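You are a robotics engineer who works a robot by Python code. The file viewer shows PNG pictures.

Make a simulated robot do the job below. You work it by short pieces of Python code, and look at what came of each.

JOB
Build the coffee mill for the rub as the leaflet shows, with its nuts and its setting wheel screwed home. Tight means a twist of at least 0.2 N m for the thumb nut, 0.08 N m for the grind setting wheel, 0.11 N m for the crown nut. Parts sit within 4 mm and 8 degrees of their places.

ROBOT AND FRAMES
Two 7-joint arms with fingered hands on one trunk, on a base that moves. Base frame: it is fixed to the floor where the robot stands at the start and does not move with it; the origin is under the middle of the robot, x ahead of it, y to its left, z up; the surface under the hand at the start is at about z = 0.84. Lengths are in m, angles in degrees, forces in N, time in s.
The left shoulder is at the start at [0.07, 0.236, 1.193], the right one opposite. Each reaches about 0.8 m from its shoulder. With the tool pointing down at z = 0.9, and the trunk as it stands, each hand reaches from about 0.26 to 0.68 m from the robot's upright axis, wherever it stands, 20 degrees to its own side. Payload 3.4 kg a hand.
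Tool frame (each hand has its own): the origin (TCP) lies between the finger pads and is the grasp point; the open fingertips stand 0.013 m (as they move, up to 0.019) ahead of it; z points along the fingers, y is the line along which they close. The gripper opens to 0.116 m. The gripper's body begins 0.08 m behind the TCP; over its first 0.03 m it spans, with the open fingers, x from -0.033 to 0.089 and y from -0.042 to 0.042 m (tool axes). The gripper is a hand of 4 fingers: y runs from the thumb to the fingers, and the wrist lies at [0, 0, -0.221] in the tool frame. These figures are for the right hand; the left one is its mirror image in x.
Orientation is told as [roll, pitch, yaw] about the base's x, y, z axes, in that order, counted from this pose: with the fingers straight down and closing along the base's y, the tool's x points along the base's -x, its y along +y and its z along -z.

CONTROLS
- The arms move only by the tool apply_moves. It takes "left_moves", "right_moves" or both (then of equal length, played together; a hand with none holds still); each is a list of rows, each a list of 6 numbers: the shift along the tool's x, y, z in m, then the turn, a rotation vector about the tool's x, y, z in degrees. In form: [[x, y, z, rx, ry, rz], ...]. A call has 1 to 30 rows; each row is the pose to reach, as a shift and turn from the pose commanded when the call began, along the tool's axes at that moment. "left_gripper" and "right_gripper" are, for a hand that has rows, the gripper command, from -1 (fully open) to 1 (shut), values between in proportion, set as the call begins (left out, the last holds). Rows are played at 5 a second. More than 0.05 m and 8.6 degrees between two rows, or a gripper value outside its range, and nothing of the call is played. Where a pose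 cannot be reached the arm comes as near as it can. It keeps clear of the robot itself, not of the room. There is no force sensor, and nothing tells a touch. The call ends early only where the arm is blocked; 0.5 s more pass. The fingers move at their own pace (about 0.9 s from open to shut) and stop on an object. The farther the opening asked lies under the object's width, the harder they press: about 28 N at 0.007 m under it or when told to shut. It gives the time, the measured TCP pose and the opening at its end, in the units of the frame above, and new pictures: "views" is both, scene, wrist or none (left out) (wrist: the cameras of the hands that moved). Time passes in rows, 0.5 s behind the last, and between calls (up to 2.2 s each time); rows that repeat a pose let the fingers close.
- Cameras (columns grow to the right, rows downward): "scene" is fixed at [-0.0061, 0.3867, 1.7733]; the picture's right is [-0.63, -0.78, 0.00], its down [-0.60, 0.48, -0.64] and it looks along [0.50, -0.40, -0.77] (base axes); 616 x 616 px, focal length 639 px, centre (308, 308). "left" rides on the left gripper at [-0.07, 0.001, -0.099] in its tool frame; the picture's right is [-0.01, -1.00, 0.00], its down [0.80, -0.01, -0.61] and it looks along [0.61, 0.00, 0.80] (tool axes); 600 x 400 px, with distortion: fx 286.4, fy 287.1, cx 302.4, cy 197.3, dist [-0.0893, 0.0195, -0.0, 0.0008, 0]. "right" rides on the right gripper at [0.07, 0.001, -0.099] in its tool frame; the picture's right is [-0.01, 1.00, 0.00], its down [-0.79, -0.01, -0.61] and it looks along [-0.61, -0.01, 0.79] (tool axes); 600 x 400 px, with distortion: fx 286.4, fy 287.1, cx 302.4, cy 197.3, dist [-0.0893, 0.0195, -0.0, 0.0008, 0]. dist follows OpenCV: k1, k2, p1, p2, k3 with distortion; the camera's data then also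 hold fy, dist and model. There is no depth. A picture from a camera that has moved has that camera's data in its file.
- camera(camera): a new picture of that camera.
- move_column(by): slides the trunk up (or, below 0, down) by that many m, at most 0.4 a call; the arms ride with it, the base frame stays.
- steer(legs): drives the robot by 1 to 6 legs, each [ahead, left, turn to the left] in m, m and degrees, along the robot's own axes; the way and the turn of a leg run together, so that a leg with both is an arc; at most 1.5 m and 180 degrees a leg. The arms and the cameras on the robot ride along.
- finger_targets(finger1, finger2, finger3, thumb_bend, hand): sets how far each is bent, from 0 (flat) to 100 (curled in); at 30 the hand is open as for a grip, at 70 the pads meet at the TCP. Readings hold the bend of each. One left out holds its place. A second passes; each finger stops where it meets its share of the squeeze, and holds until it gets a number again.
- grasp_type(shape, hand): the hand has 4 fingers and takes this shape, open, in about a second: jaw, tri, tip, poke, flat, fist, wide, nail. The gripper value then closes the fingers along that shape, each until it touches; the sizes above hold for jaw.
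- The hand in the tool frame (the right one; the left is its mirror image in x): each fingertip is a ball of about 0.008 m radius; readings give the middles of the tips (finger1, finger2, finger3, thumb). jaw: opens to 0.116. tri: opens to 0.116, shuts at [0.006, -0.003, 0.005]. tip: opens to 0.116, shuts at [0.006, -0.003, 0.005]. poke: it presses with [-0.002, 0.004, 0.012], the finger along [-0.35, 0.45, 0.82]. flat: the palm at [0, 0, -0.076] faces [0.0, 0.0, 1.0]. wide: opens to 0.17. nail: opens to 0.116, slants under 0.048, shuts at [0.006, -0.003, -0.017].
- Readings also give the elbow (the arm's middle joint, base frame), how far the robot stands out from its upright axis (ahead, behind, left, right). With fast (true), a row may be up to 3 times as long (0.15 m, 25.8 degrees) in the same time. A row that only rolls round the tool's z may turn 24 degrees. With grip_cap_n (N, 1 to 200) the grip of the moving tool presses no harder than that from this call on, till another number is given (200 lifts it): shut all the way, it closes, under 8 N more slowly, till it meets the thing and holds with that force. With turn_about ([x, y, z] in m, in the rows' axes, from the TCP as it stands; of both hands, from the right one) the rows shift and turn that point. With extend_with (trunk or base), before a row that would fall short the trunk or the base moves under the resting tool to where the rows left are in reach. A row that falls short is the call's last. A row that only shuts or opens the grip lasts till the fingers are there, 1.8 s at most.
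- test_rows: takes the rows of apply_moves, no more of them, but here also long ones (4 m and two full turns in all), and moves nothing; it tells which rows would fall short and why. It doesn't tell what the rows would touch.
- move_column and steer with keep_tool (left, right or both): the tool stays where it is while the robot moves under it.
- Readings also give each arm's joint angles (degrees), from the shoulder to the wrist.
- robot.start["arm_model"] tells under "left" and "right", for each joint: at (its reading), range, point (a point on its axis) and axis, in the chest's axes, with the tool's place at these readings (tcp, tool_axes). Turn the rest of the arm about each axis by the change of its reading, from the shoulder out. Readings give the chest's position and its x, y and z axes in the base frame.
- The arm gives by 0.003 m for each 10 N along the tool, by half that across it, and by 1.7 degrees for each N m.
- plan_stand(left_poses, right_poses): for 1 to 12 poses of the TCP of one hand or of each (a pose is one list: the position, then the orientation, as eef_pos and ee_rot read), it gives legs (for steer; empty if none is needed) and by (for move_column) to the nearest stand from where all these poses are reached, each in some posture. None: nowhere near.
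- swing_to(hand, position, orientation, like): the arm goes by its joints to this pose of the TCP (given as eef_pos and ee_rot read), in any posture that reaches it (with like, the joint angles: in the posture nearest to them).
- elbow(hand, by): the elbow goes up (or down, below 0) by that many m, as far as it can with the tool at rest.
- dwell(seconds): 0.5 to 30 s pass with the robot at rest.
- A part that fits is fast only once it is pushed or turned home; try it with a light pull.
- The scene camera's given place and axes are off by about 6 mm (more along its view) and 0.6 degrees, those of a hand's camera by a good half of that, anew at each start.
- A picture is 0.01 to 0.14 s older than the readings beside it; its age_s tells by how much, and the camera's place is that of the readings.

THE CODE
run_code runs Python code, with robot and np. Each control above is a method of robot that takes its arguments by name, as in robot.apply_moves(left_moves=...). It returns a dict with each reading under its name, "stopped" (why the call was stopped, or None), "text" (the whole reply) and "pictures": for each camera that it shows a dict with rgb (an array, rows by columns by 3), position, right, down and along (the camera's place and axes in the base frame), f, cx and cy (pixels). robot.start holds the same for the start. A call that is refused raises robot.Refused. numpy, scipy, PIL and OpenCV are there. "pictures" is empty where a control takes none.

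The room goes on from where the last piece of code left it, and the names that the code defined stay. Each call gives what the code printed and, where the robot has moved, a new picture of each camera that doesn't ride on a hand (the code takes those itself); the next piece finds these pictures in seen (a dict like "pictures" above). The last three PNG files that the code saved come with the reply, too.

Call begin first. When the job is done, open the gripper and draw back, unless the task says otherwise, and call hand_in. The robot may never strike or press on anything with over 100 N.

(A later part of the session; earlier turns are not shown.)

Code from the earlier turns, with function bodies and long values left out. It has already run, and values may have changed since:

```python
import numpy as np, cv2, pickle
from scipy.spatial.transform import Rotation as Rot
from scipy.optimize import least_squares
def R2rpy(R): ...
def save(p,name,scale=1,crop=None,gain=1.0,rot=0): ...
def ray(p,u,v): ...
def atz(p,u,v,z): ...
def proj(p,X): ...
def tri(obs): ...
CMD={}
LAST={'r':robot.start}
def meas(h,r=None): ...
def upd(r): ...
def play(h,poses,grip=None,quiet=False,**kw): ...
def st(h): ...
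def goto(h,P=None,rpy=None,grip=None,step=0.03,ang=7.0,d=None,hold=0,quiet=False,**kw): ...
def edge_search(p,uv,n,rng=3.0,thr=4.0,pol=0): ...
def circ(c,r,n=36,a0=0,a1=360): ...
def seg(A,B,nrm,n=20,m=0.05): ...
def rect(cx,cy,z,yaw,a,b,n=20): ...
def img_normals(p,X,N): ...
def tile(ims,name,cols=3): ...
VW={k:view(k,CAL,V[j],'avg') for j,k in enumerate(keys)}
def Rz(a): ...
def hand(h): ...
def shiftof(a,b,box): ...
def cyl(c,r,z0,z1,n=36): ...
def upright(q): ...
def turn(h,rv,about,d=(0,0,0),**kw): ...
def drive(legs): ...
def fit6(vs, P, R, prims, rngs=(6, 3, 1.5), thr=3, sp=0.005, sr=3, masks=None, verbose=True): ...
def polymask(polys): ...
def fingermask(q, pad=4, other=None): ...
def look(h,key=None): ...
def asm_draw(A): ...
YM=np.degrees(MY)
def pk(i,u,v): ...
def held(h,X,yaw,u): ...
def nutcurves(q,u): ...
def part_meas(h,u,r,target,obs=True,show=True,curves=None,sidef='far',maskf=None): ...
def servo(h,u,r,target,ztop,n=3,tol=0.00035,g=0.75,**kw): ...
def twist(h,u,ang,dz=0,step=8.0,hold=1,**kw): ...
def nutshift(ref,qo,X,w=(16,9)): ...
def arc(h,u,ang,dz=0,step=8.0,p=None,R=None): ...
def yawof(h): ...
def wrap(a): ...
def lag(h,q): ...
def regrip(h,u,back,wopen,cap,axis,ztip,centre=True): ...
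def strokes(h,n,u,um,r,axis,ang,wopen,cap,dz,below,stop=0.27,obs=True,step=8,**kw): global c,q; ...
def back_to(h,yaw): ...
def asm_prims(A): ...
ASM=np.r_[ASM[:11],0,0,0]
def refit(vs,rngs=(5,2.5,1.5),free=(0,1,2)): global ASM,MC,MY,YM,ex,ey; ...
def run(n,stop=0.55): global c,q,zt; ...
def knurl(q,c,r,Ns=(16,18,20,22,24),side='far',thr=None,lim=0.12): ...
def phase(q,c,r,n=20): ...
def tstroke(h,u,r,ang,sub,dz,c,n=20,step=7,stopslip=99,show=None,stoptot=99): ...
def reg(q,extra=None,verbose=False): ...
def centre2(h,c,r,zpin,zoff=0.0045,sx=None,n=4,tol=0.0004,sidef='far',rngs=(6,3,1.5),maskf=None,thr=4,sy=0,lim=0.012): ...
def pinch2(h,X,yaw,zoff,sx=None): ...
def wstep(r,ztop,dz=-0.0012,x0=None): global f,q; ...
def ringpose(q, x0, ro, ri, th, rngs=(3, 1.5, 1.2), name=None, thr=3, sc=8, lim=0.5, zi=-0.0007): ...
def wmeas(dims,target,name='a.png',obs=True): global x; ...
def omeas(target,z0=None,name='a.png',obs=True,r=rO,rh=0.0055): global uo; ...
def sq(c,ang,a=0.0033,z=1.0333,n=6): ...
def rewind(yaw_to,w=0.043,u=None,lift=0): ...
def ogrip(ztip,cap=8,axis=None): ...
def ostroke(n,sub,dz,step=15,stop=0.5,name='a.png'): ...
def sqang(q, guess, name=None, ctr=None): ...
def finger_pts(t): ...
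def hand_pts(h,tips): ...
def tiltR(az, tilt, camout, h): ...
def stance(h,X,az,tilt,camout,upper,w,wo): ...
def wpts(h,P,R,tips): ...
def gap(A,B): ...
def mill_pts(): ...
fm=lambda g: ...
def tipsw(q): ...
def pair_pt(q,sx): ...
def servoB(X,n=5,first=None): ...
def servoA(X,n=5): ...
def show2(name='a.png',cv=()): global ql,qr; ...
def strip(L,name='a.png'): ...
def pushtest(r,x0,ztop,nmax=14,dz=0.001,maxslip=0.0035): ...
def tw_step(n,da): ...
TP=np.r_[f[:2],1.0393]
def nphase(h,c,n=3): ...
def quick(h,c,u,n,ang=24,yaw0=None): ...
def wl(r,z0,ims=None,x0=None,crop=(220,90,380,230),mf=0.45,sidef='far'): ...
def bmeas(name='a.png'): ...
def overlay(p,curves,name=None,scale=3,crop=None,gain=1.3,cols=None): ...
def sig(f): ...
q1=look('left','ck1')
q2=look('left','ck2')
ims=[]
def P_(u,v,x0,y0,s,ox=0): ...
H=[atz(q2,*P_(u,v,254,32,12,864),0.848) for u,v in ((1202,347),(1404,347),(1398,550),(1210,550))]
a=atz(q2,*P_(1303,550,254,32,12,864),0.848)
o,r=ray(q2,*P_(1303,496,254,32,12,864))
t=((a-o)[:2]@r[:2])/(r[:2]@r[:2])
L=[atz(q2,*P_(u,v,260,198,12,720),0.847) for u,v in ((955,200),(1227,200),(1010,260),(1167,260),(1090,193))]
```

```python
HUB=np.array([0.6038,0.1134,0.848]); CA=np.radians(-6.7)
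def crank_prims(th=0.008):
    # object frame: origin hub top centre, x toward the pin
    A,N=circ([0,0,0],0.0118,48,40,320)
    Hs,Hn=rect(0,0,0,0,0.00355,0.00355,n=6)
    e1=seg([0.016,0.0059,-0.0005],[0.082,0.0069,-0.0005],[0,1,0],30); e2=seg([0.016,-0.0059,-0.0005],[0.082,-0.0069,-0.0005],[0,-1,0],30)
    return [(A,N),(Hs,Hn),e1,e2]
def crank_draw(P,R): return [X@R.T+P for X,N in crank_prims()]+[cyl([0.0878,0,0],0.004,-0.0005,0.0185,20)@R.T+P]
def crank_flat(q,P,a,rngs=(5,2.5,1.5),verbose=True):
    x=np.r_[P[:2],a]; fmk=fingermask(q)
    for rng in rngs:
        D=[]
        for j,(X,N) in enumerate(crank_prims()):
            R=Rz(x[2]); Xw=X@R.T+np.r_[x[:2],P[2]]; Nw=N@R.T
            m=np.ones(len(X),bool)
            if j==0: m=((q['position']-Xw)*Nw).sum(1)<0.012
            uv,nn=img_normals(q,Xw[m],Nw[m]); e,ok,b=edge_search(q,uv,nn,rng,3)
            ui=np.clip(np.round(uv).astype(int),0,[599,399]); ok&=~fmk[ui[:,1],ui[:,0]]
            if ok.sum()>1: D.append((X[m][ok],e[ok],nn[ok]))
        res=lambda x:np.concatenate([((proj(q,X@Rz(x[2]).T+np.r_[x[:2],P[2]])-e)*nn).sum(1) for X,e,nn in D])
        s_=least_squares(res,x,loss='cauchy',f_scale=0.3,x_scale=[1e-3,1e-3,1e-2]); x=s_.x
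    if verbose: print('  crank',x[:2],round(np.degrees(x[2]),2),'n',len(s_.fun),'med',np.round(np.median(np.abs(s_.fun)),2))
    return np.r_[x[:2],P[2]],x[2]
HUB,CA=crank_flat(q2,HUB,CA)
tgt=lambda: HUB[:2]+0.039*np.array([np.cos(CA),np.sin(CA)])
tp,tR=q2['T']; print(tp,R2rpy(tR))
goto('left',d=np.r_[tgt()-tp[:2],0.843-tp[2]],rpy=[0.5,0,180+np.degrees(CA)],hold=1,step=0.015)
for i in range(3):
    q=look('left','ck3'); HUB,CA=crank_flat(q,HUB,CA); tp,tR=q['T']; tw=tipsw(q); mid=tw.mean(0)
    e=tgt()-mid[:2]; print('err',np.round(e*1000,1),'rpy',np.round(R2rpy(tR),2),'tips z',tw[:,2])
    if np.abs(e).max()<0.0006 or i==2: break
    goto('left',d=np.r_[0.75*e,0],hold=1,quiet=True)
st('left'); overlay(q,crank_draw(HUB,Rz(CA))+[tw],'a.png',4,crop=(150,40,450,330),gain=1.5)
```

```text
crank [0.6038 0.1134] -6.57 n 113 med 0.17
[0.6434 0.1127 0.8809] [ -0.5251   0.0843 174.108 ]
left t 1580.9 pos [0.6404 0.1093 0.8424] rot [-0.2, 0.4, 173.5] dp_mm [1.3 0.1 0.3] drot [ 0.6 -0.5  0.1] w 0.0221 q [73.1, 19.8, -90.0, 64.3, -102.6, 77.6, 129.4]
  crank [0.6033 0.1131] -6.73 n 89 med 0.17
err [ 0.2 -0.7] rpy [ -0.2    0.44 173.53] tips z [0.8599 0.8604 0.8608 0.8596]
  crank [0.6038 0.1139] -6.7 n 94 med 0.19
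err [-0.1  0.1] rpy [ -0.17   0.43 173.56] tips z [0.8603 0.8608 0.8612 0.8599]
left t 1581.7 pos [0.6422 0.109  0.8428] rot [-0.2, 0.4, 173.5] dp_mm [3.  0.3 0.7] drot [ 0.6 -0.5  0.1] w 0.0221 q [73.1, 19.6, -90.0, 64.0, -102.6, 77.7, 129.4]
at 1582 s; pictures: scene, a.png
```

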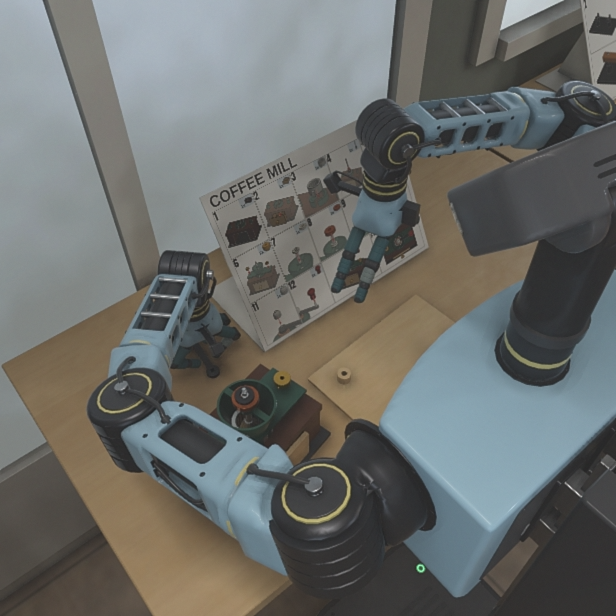

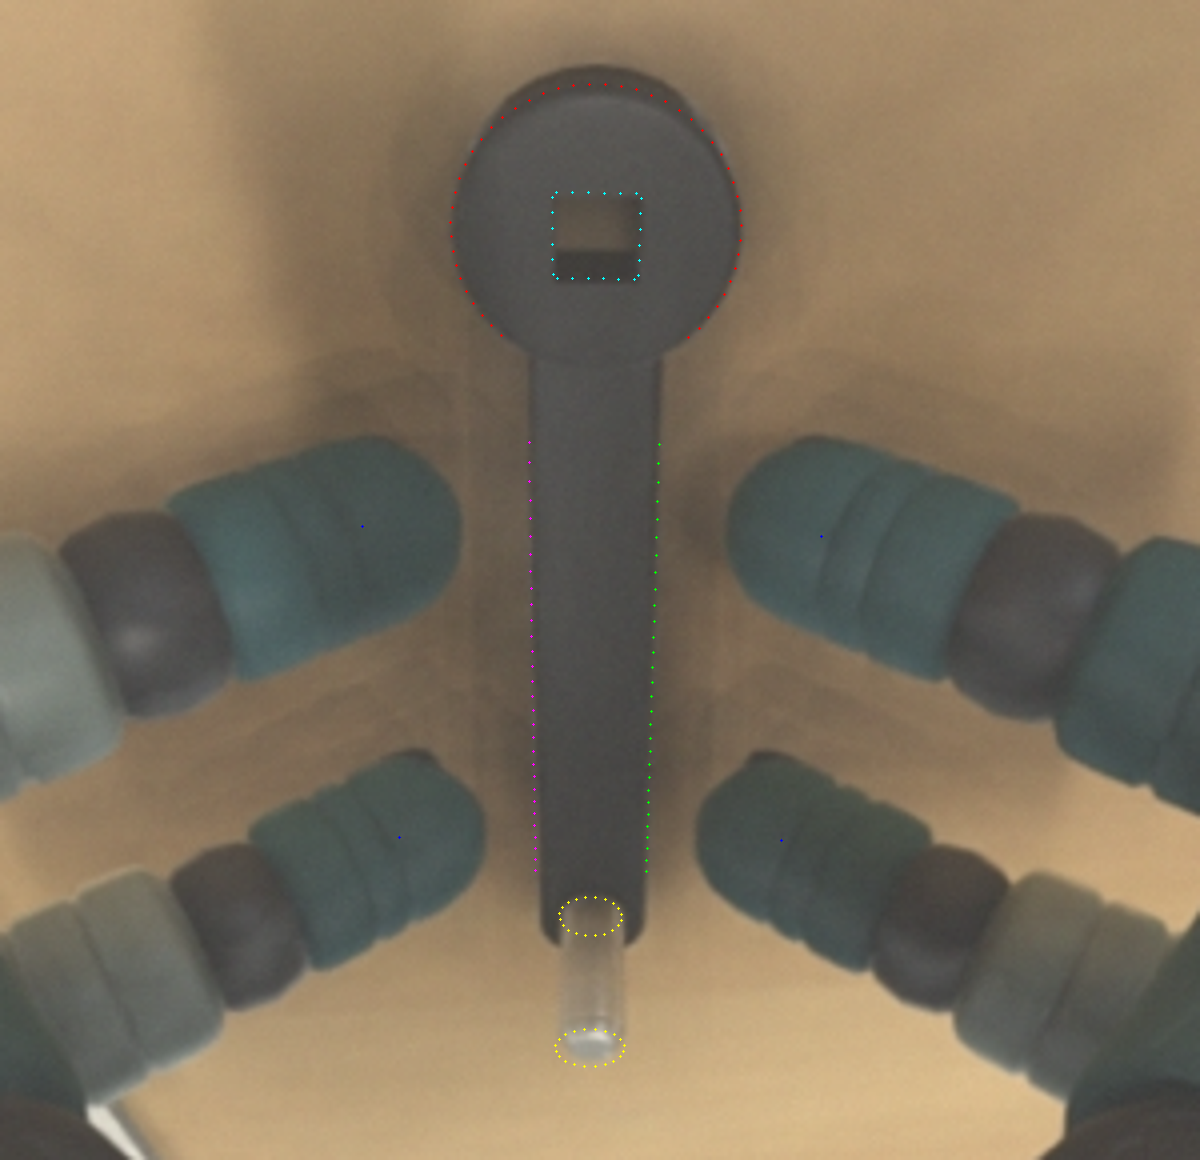

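```python
def zgive(h): return (meas(h)[0][2]-CMD[h][0][2])*1000
goto('left',d=[0,0,-0.008],hold=1,quiet=True); g0=zgive('left'); print('g0',g0,meas('left')[0])
for i in range(7):
    goto('left',d=[0,0,-0.0014],hold=1,quiet=True); g=zgive('left'); print(i,round(g,2),meas('left')[0],LAST['r']['left_ee_rot'])
    if g-g0>2.0: break
q=look('left','ck4'); HUB,CA=crank_flat(q,HUB,CA); tw=tipsw(q); print(tw, (tgt()-tw.mean(0)[:2])*1000)
overlay(q,crank_draw(HUB,Rz(CA))+[tw],'a.png',4,crop=(150,40,450,330),gain=1.7)
```

```text
g0 0.187501479166019 [0.6423 0.1095 0.8343]
0 1.99 [0.6421 0.1108 0.8347] [-0.2, 0.4, 173.5]
1 0.19 [0.6417 0.1105 0.8315] [-0.2, 0.4, 173.5]
2 1.39 [0.6415 0.1103 0.8313] [-0.3, 0.4, 173.5]
3 2.89 [0.6427 0.1102 0.8314] [-0.3, 0.4, 173.5]
  crank [0.6042 0.1139] -6.65 n 63 med 0.12
[[0.6221 0.0933 0.8491]
 [0.6593 0.0884 0.8495]
 [0.6637 0.1276 0.85  ]
 [0.6271 0.1309 0.85  ]] [-0.1178 -0.7142]
at 1584 s; pictures: scene, a.png
```

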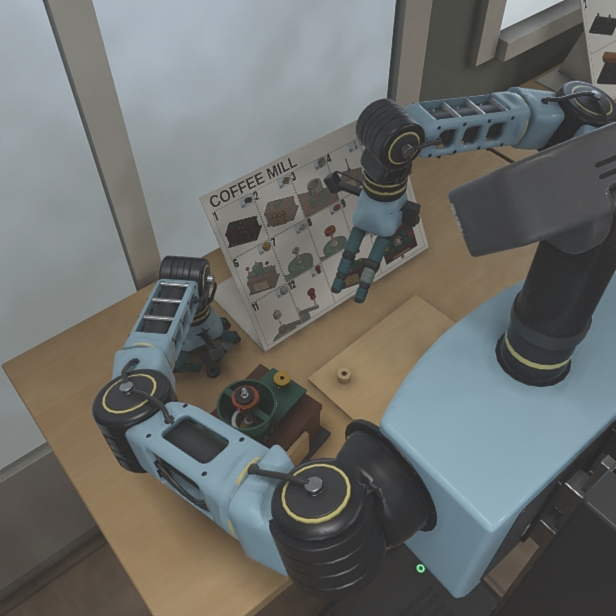

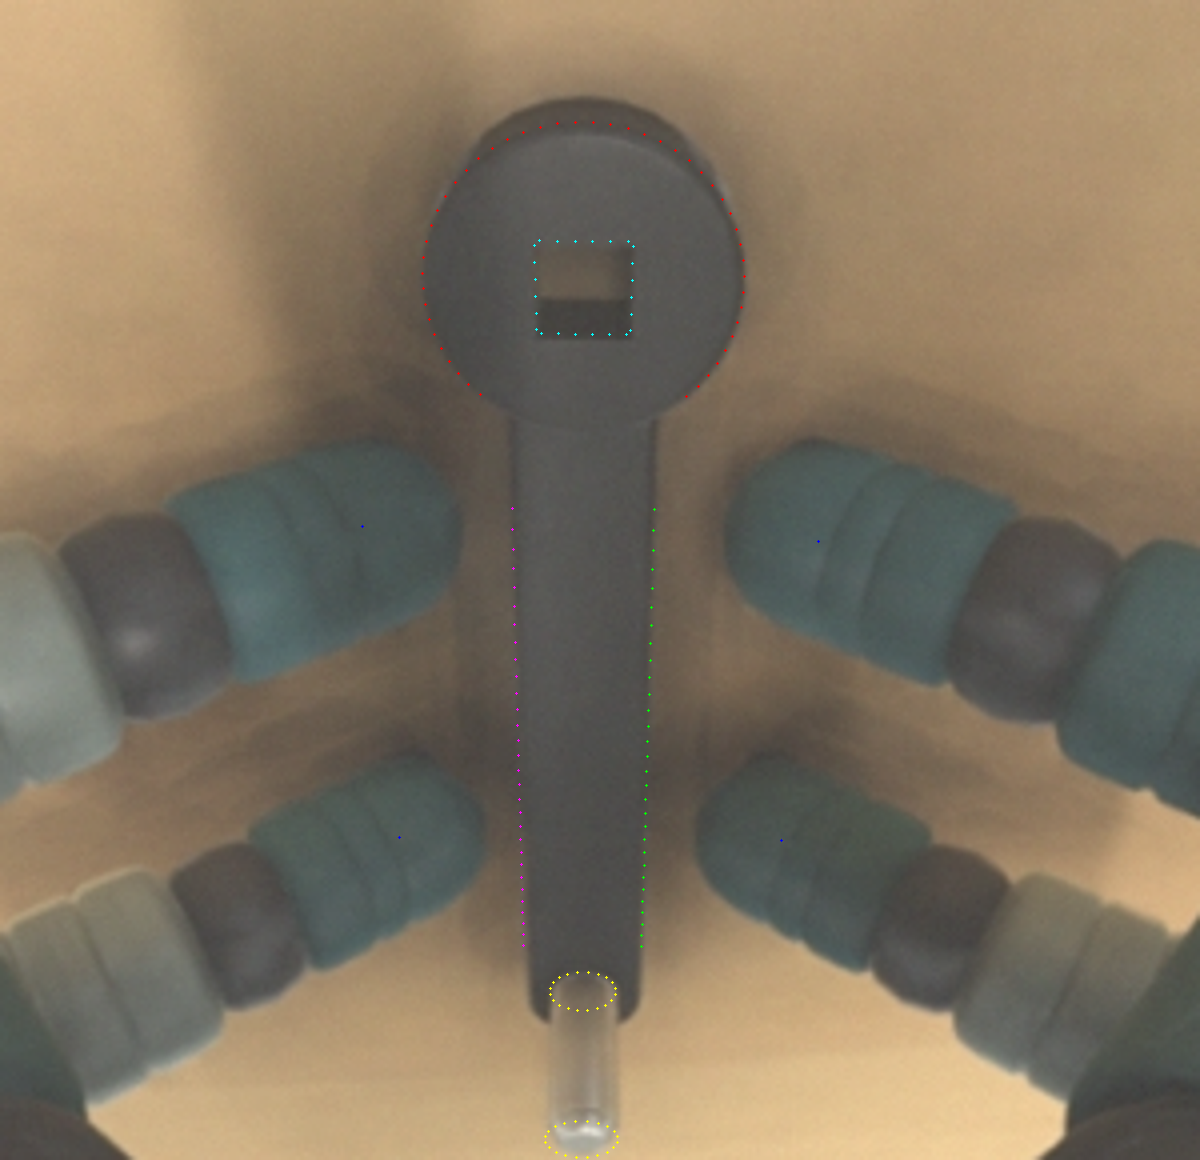

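```python
goto('left',grip=1,hold=9,grip_cap_n=14); hand('left')
qa=look('left','ck5')
goto('left',d=[0,0,0.014],step=0.002,hold=2); hand('left')
qb=look('left','ck6')
tile([overlay(v,[],None,3,crop=(150,40,450,360),gain=1.7) for v in (qa,qb)],'a.png',2)
```

```text
left t 1586.5 pos [0.6419 0.1111 0.8295] rot [-0.2, 0.5, 173.6] dp_mm [2.7 2.4 1. ] drot [ 0.6 -0.6  0.2] w 0.0097 q [71.9, 18.7, -90.4, 62.1, -103.1, 76.2, 128.6]
  left w 0.0097 bend [73.0, 73.0, 73.0, 48.0] tips mm [[-18.8, 12.7, -19.6], [19.7, 11.5, -18.3], [18.8, -10.7, -19.0], [-18.2, -10.2, -18.1]]
left t 1588.5 pos [0.6437 0.1102 0.8438] rot [-0.2, 0.5, 173.5] dp_mm [4.5 1.5 1.3] drot [ 0.6 -0.6  0.1] w 0.0071 q [73.0, 19.6, -89.9, 63.8, -102.6, 77.6, 129.2]
  left w 0.0071 bend [75.0, 74.0, 74.0, 48.0] tips mm [[-18.7, 9.0, -20.5], [19.0, 9.7, -19.3], [18.8, -9.7, -18.8], [-18.1, -9.2, -19.2]]
at 1589 s; pictures: scene, a.png
```

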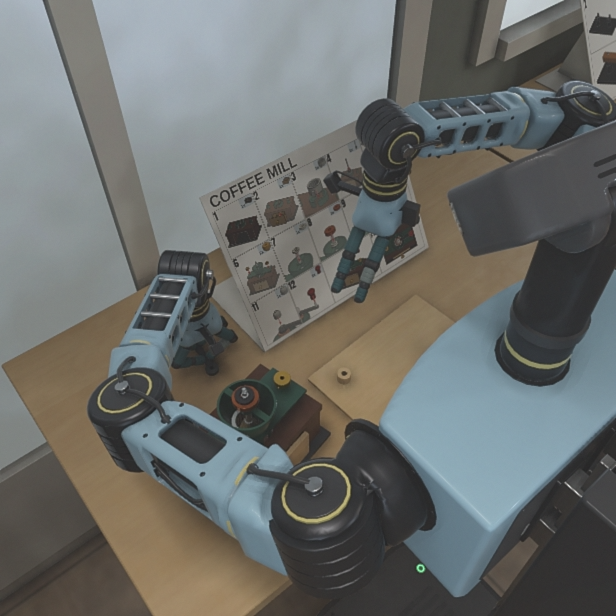

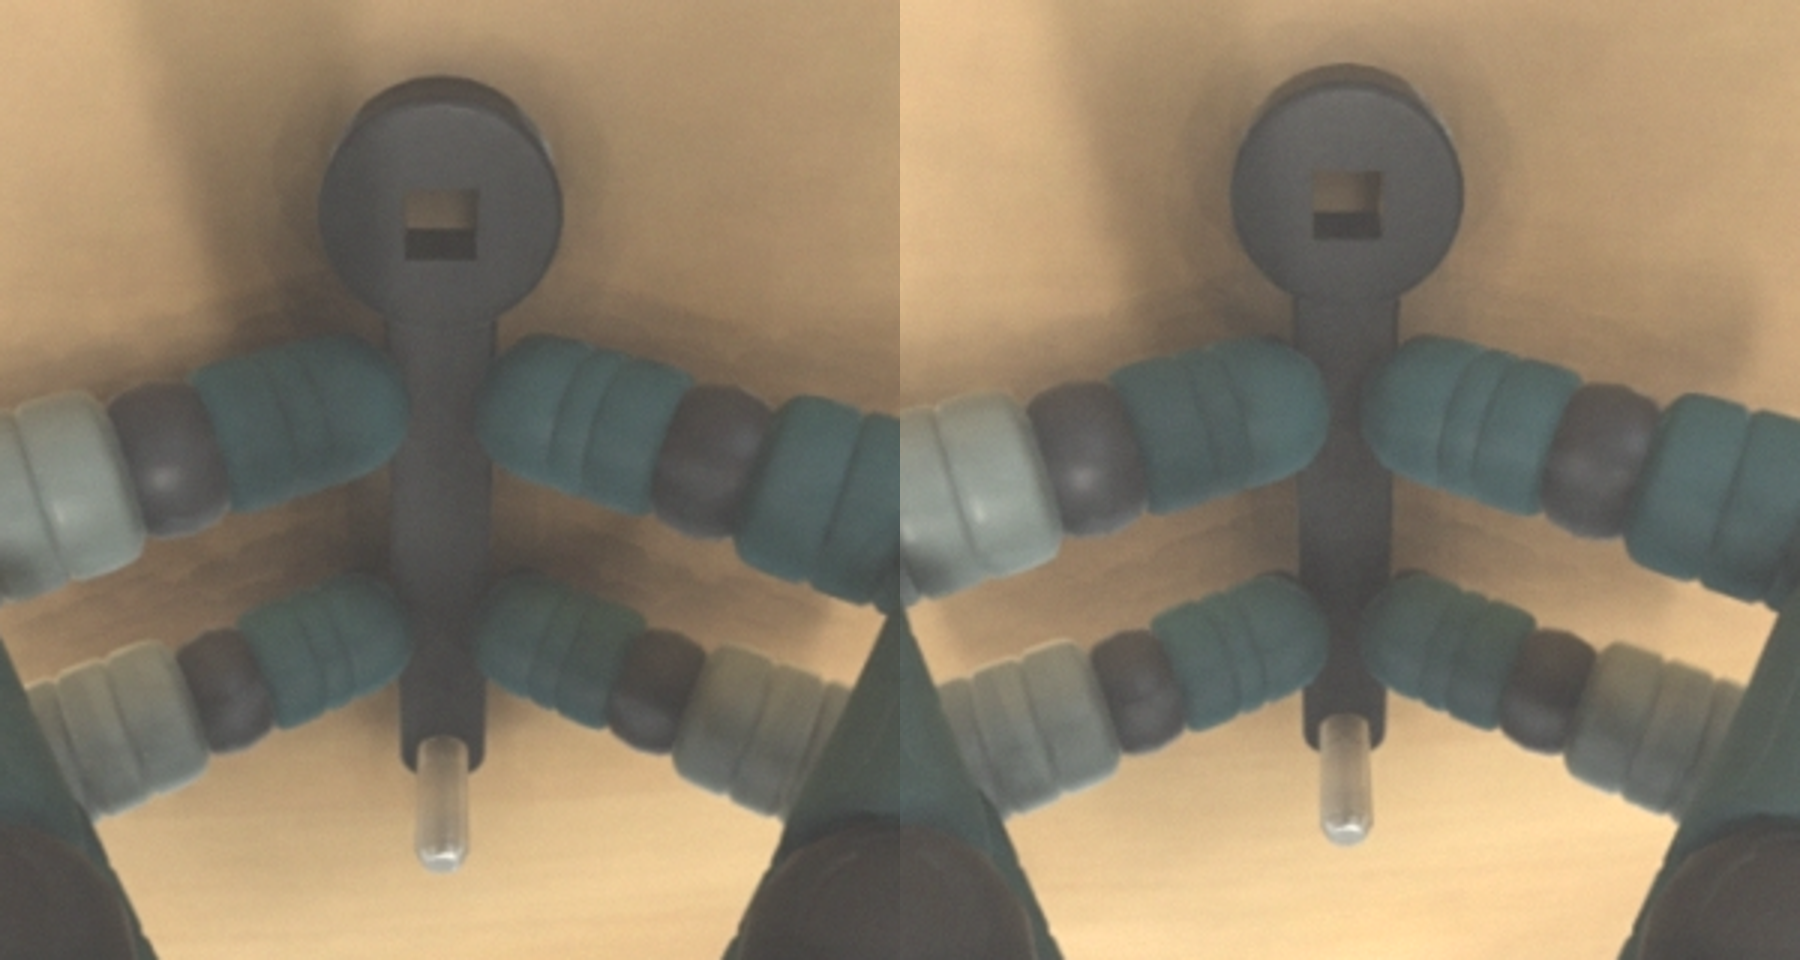

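```python
def crank6(q,P,R,rngs=(5,2.5,1.5),verbose=True,frame=None):
    v=frame if frame is not None else q
    pr=crank_prims(); fmk=fingermask(q,pad=2)
    Ab,Nb=circ([0,0,-0.008],0.0118,16,140,220)
    prims=[(pr[0][0][np.abs(pr[0][1][:,0]+1)>0.8],pr[0][1][np.abs(pr[0][1][:,0]+1)>0.8],'all',[0]),(pr[1][0],pr[1][1],'all',[0]),(*pr[2],'all',[0]),(*pr[3],'all',[0]),(Ab,Nb,'all',[0])]
    return fit6([v],P,R,prims,rngs=rngs,masks=[fmk],verbose=verbose,sr=2)
def sh_all(a,b): return [np.round(shiftof(a,b,bx),2) for bx in ((255,55,345,140),(278,270,318,335))]
upd(robot.dwell(seconds=3)); qc=look('left','ck7'); print(sh_all(qb,qc)); hand('left')
p,R=CMD['left']
play('left',[(p+[0,0,0.012],R),(p,R),(p+[0,0.008,0.012],R),(p,R),(p+[0,0,0.012],R),(p,R),(p,R)])
qd=look('left','ck8'); print(sh_all(qb,qd)); hand('left')
tile([overlay(v,[],None,3,crop=(150,40,450,360),gain=1.7) for v in (qc,qd)],'a.png',2)
```

```text
[array([-0.03, -0.11,  1.  ]), array([-0.12, -0.46,  1.  ])]
  left w 0.0072 bend [75.0, 74.0, 74.0, 48.0] tips mm [[-18.3, 9.0, -19.5], [19.0, 9.7, -19.3], [18.8, -9.7, -18.8], [-18.1, -9.2, -19.2]]
left t 1593.3 pos [0.644  0.1099 0.843 ] rot [-0.2, 0.4, 173.5] dp_mm [4.8 1.2 0.5] drot [ 0.6 -0.5  0.1] w 0.0072 q [73.0, 19.2, -89.7, 63.0, -102.6, 77.7, 128.8]
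[array([ 0.01, -0.16,  1.  ]), array([-0.1 , -0.47,  1.  ])]
  left w 0.0072 bend [75.0, 74.0, 74.0, 48.0] tips mm [[-18.9, 8.9, -20.0], [19.0, 9.7, -19.3], [18.8, -9.7, -18.8], [-18.1, -9.2, -19.2]]
at 1593 s; pictures: scene, a.png
```

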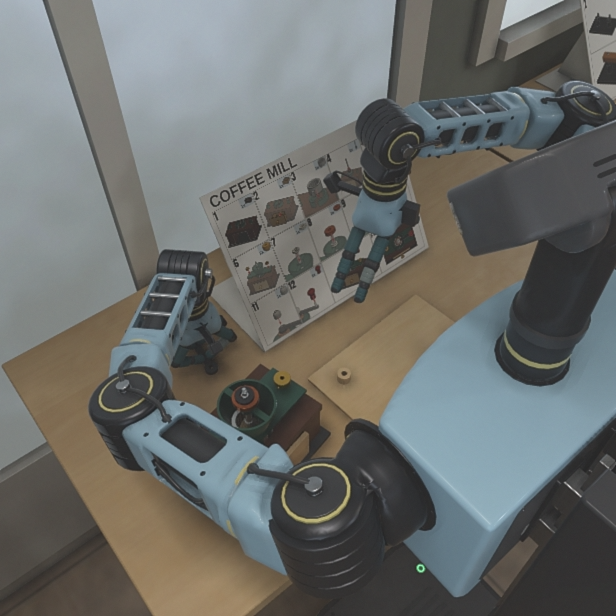

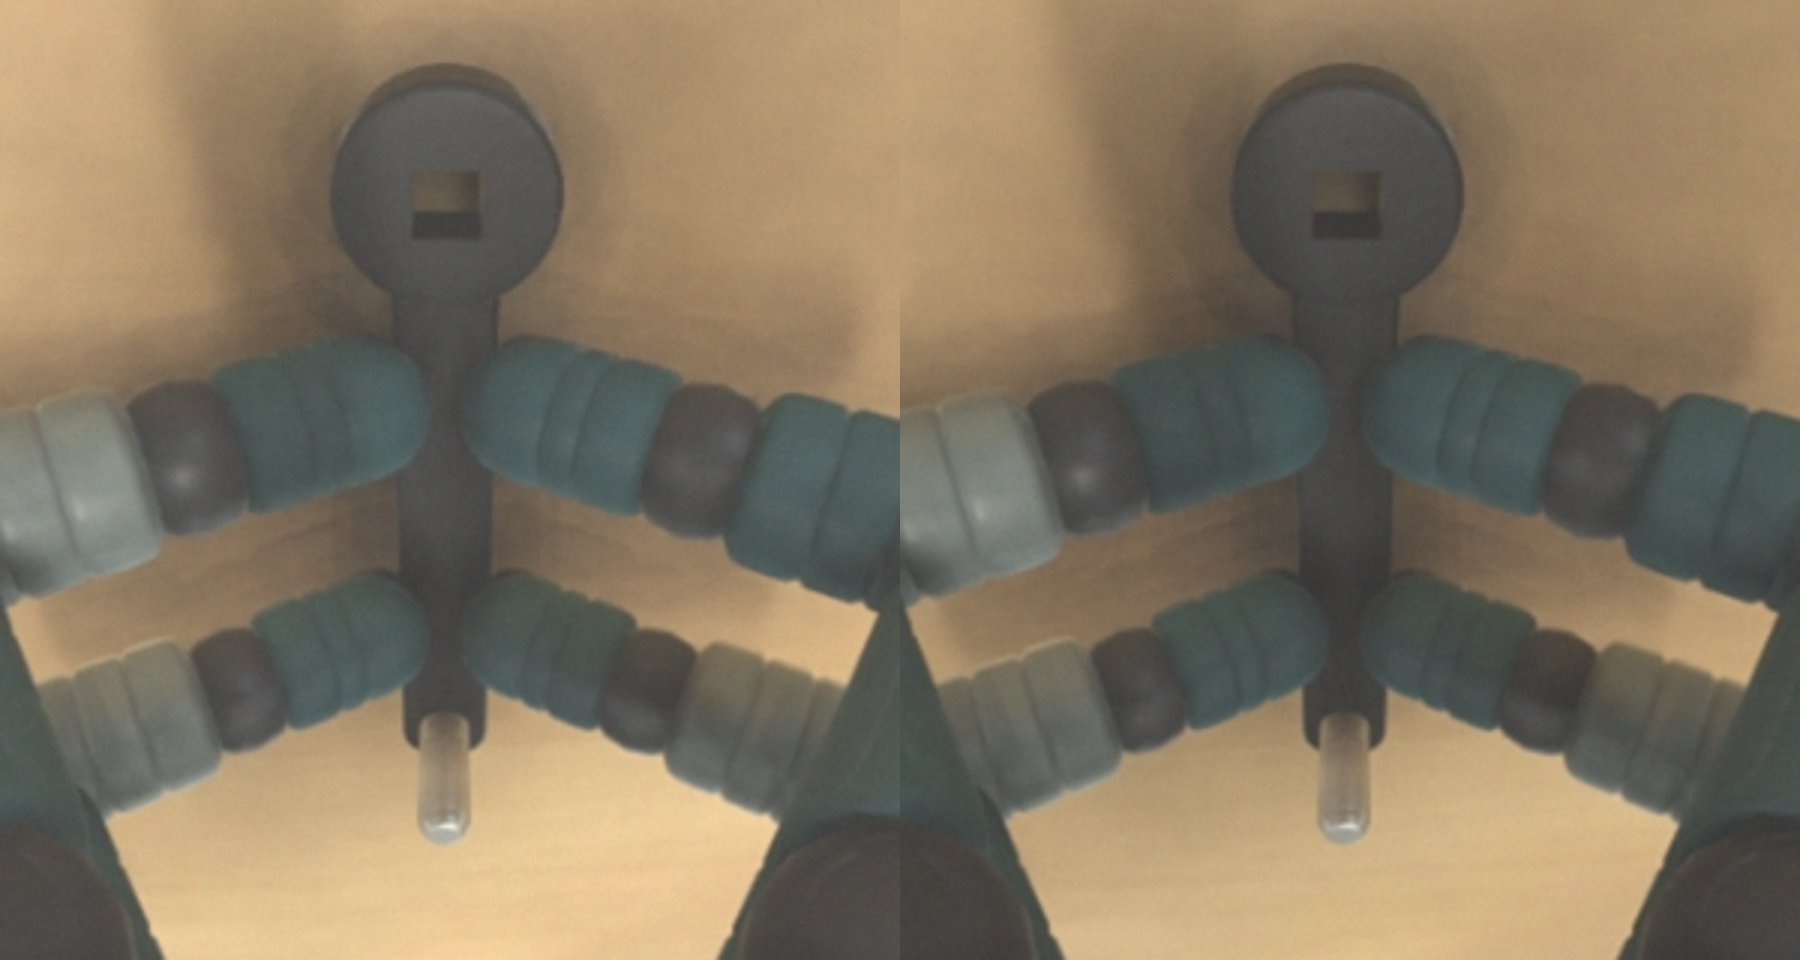

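```python
upd(robot.dwell(seconds=10)); qe=look('left','ck9'); print(sh_all(qd,qe))
u=upright(qe); print(np.round(u['position'],4))
Pc,Rc=crank6(qe,np.array([0.039,0,0.0125]),Rz(np.pi),frame=u)
print(Pc,Rot.from_matrix(Rc@Rz(np.pi).T).as_rotvec(degrees=True))
overlay(u,crank_draw(Pc,Rc),'a.png',4,crop=(150,40,450,350),gain=1.7)
ua=upright(qa); Pa,Ra=crank6(qa,np.array([0.039,0,0.017]),Rz(np.pi),frame=ua); print(Pa,Rot.from_matrix(Ra@Rz(np.pi).T).as_rotvec(degrees=True), qa['T'][0])
```

```text
[array([-0.01, -0.  ,  1.  ]), array([-0.1 ,  0.21,  1.  ])]
[ 0.0703 -0.0006  0.0979]
  fit6 d mm [-0.07 -0.23  0.52] deg [-0.18 -1.7  -0.12] n 57 med 0.14
[ 0.0389 -0.0002  0.013 ] [-0.1805 -1.6993 -0.1174]
  fit6 d mm [-0.08  0.34  1.5 ] deg [ 0.5  -1.71  0.34] n 37 med 0.16
[0.0389 0.0003 0.0185] [ 0.4951 -1.7143  0.342 ] [0.6428 0.111  0.8295]
at 1603 s; pictures: scene, a.png
```

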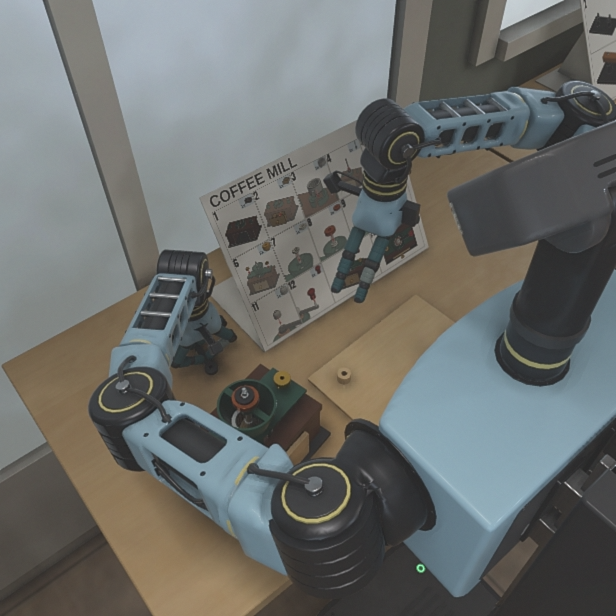

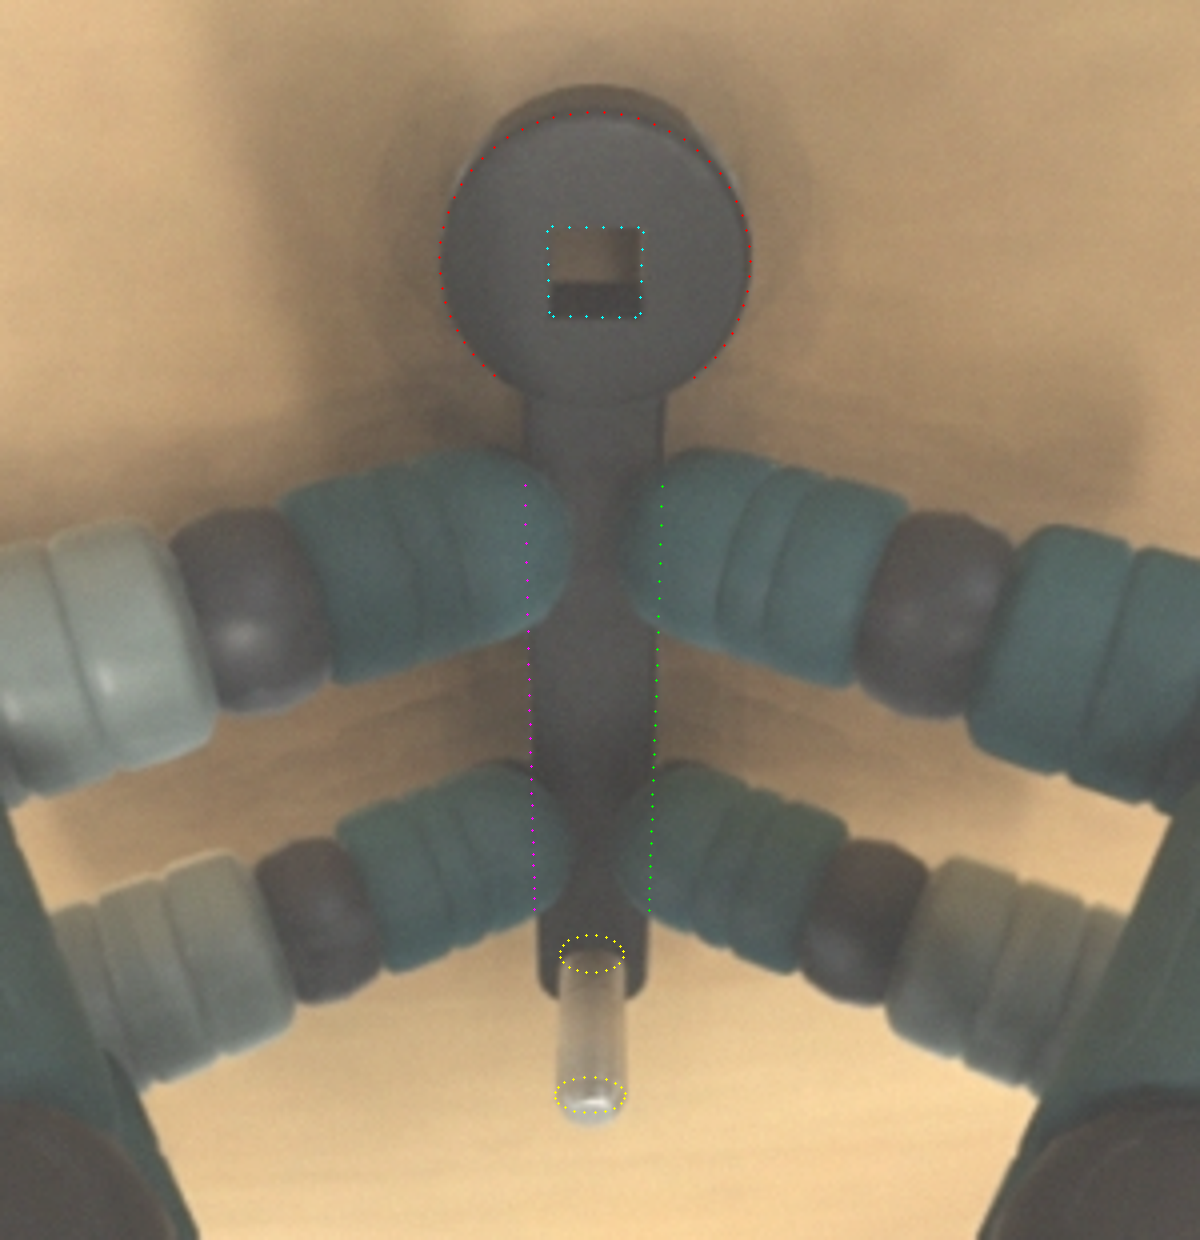

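```python
tp,tR=qe['T']; dirc=np.array([np.cos(CA),np.sin(CA),0]); axc=np.cross([0,0,1],dirc)
edge=tp-0.051*dirc+[0,0,0.005]
turn('left',-3.0*axc,edge,d=[0,0,-0.005],hold=1,step=0.004)
qr=look('left','ck10'); print(sh_all(qe,qr))
for i in range(6):
    goto('left',d=[0,0,-0.0012],hold=1,quiet=True); q=look('left','ck11'); s_=sh_all(qr,q)
    print(i,'give',round(zgive('left'),1),meas('left')[0],LAST['r']['left_ee_rot'],s_,LAST['r']['left_grip_width'])
    if abs(s_[1][1])>3 or zgive('left')>3.5: break
overlay(q,[],'a.png',3,crop=(150,40,450,350),gain=1.7)
```

```text
left t 1603.8 pos [0.6431 0.1094 0.8404] rot [0.2, 3.1, 173.7] dp_mm [3.7 0.7 0.5] drot [ 0.3 -0.1  0.3] w 0.0072 q [72.6, 21.6, -90.1, 67.3, -104.6, 75.2, 131.2]
[array([-0.04, -0.21,  0.98]), array([ 0.  , -0.06,  1.  ])]
0 give 0.6 [0.645  0.1095 0.8393] [-0.1, 3.1, 173.6] [array([ 0.03, -0.08,  1.  ]), array([-0.01,  0.13,  1.  ])] 0.0072
1 give 2.0 [0.6443 0.1106 0.8395] [-0.2, 3.2, 173.6] [array([ 0.04, -0.1 ,  1.  ]), array([-0.01,  0.12,  1.  ])] 0.0072
2 give 1.1 [0.6436 0.1087 0.8374] [-0.2, 3.1, 173.6] [array([ 0.12, -0.14,  0.99]), array([0. , 0.4, 1. ])] 0.0073
3 give 1.1 [0.6424 0.1106 0.8362] [-0.2, 3.1, 173.6] [array([0.38, 0.21, 0.99]), array([-0.09,  0.09,  1.  ])] 0.0075
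4 give 2.3 [0.6426 0.1107 0.8362] [-0.2, 3.0, 173.6] [array([-0.29,  0.66,  0.99]), array([ 0.07, -0.35,  0.99])] 0.0077
5 give 2.7 [0.6418 0.1099 0.8354] [0.0, 2.8, 173.6] [array([-0.5 ,  1.17,  0.99]), array([ 0.07, -1.46,  0.98])] 0.0078
at 1607 s; pictures: scene, a.png
```

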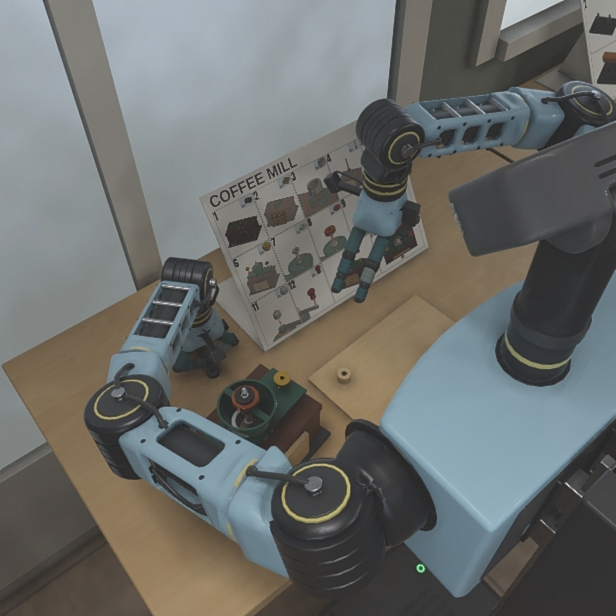

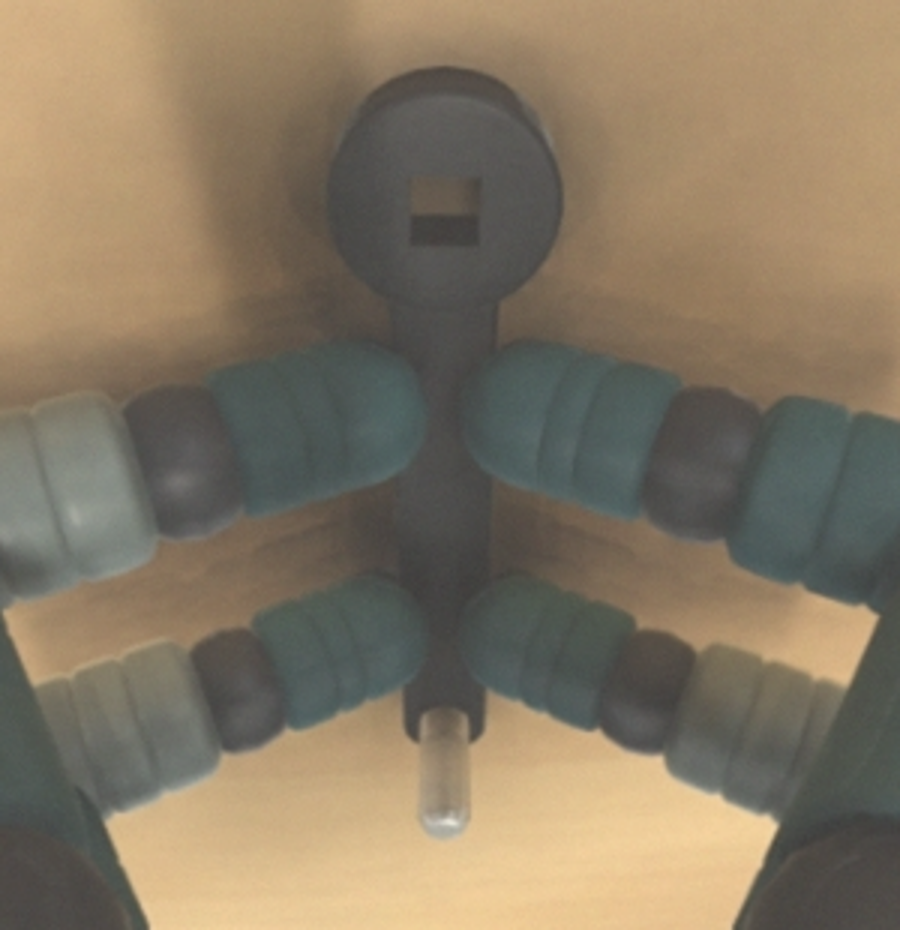

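```python
goto('left',d=[0,0,0.007],step=0.003,hold=2); q=look('left','ck12'); print(sh_all(qr,q)); hand('left')
tp,tR=q['T']; turn('left',3.0*axc,tp-0.051*dirc+[0,0,0.005],d=[0,0,0.004],hold=2)
q=look('left','ck13'); print(sh_all(qe,q))
overlay(q,[],'a.png',3,crop=(150,40,450,350),gain=1.7)
```

```text
left t 1608.2 pos [0.6435 0.109  0.8411] rot [-0.1, 3.3, 173.5] dp_mm [4.1 0.3 1.4] drot [ 0.6 -0.4  0.1] w 0.0071 q [72.6, 21.7, -90.3, 68.1, -105.1, 75.4, 132.0]
[array([0.09, 0.2 , 1.  ]), array([-0.05, -0.41,  1.  ])]
  left w 0.0071 bend [75.0, 74.0, 74.0, 48.0] tips mm [[-18.8, 9.2, -19.8], [19.0, 9.7, -19.3], [18.8, -9.7, -18.8], [-17.5, -10.2, -19.2]]
left t 1609.1 pos [0.6419 0.1096 0.8426] rot [0.1, 0.2, 173.6] dp_mm [2.9 0.8 1.4] drot [ 0.4 -0.2  0.2] w 0.0066 q [72.8, 19.7, -89.6, 63.7, -102.5, 77.7, 128.9]
[array([-1.02, -0.31,  1.  ]), array([0.22, 0.03, 1.  ])]
at 1609 s; pictures: scene, a.png
```

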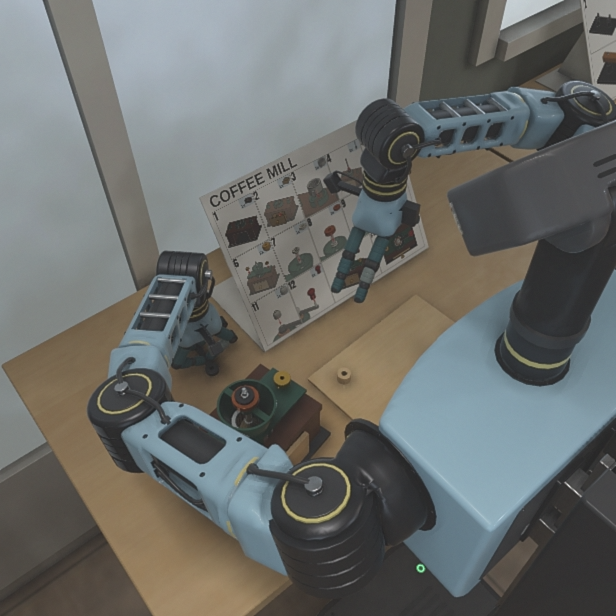

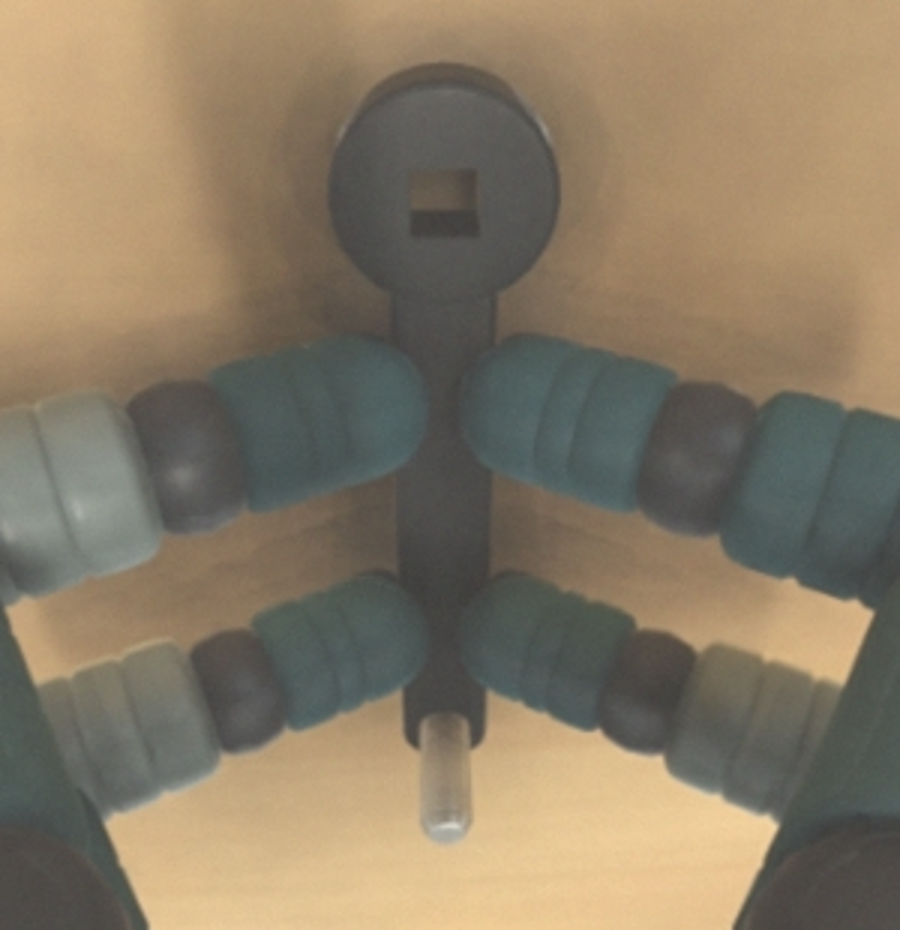

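```python
qref=q
goto('left',[0.640,0.116,0.90],step=0.008,hold=1); q=look('left'); print(sh_all(qref,q),LAST['r']['left_grip_width'])
if LAST['r']['left_grip_width']>0.006:
    goto('left',[0.635,0.125,1.06],step=0.012,hold=1); q=look('left'); print(sh_all(qref,q),LAST['r']['left_grip_width'])
    drive([[-0.087,0,0]]); q=look('left','ck14'); print(sh_all(qref,q),LAST['r']['left_grip_width'])
save(q,'a.png',2,gain=1.4)
```

```text
left t 1611.2 pos [0.6424 0.1162 0.9014] rot [0.1, 0.2, 173.6] dp_mm [2.4 0.2 1.4] drot [ 0.4 -0.2  0.2] w 0.0066 q [77.8, 23.3, -87.2, 69.8, -100.0, 83.9, 130.4]
[array([ 0.64, -0.6 ,  0.9 ]), array([  0.54, -13.32,   0.81])] 0.0066
left t 1614.5 pos [0.6377 0.1245 1.0616] rot [0.1, 0.3, 173.6] dp_mm [ 2.7 -0.5  1.6] drot [ 0.4 -0.3  0.2] w 0.0067 q [91.9, 25.7, -79.6, 74.1, -91.6, 100.8, 132.0]
[array([ 1.48, -0.44,  0.85]), array([-1.18, -1.28,  0.9 ])] 0.0067
None [ 0.0859 -0.0017 -0.1   ] [-0.0064, 0.0005, 0.2]
left t 1616.0 pos [0.5437 0.1249 1.0619] rot [0.1, 0.4, 173.7] dp_mm [ 2.7 -0.5  1.6] drot [ 0.4 -0.3  0.2] w 0.0067 q [91.9, 25.7, -79.6, 74.3, -91.6, 100.8, 132.1]
right t 1616.0 pos [ 0.37   -0.1252  1.0824] rot [0.1, 0.2, -159.9] dp_mm [-2.5 -6.6  0.6] drot [-0.2  0.   0.2] w 0.1696 q [96.2, 44.9, -79.0, 120.9, -78.4, 100.9, -32.7]
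[array([ 1.44, -0.4 ,  0.82]), array([-1.3 , -1.86,  0.86])] 0.0067
at 1616 s; pictures: scene, a.png
```

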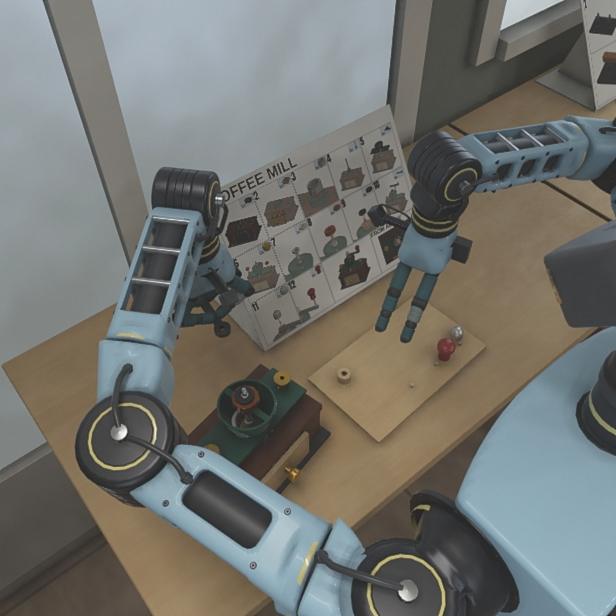

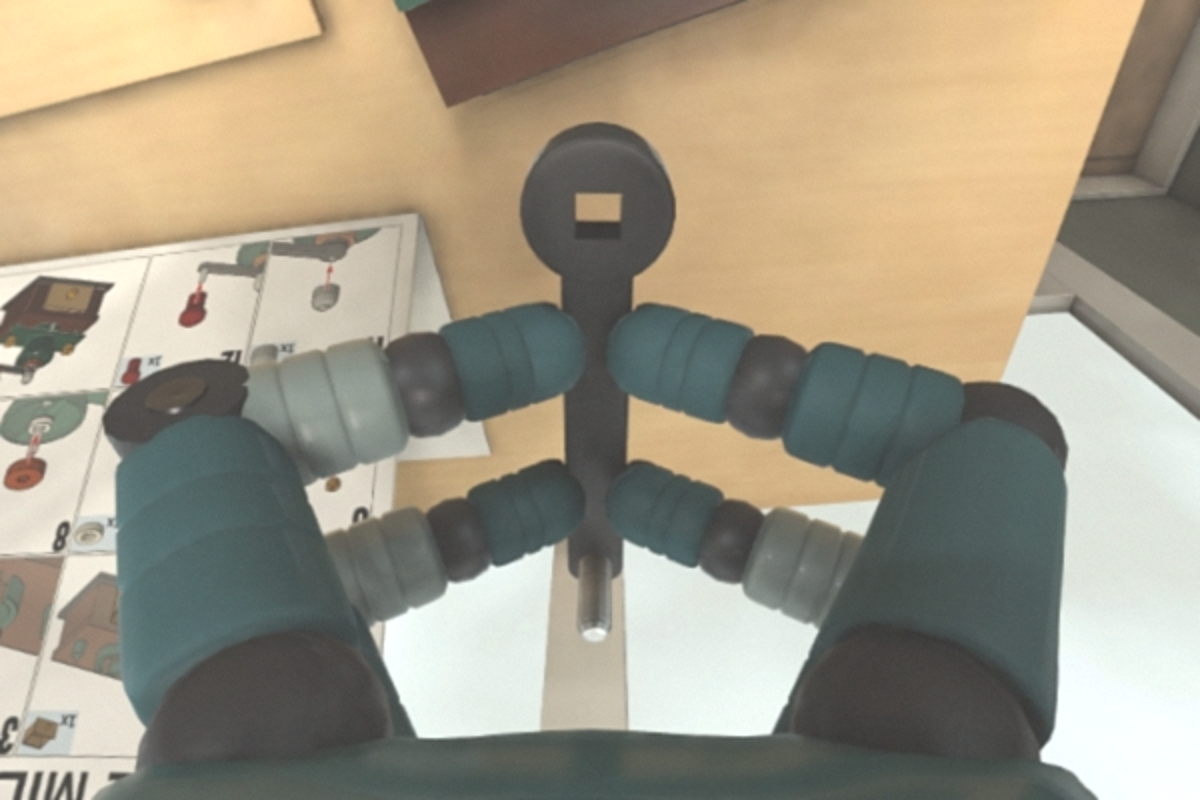

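```python
u=upright(q); UC,RC=crank6(q,np.array([0.039,0,0.013]),Rz(np.pi),frame=u); print(UC)
CD=YM+304; dC=np.array([np.cos(np.radians(CD)),np.sin(np.radians(CD)),0])
def left_for(hubtop,cd):
    yaw=cd-180; return np.array(hubtop)-Rz(np.radians(yaw))@UC,[0.4,-0.2,yaw]
P,rp=left_for(np.r_[TP[:2],1.060]+0.03*dC,CD); print(P,rp)
goto('left',P,rp,step=0.012,ang=4,hold=2)
q=look('left','ck15'); qr_=reg(q,extra=polymask([[(250,55),(345,55),(320,330),(275,330)]]),verbose=True)
overlay(qr_,[asm_draw(ASM),circ(TP,0.003,16)[0],circ([TP[0],TP[1],1.0185],0.0187)[0]],'a.png',3,gain=1.4)
```

```text
fit6 d mm [-0.11 -0.25 -0.23] deg [ 0.08 -1.26 -0.29] n 71 med 0.14
[ 0.0389 -0.0002  0.0128]
[0.4757 0.1063 1.0472] [0.4, -0.2, np.float64(136.53618494599317)]
left t 1618.5 pos [0.4807 0.1056 1.049 ] rot [0.0, -0.4, 136.6] dp_mm [ 5.  -0.7  1.8] drot [ 0.4 -0.1  0.1] w 0.0067 q [89.5, 31.4, -79.2, 93.6, -89.9, 100.8, 108.6]
  reg left [-0.54  1.11 -0.84] [0.02 0.03 0.  ] (64, np.float64(0.07))
at 1619 s; pictures: scene, a.png
```

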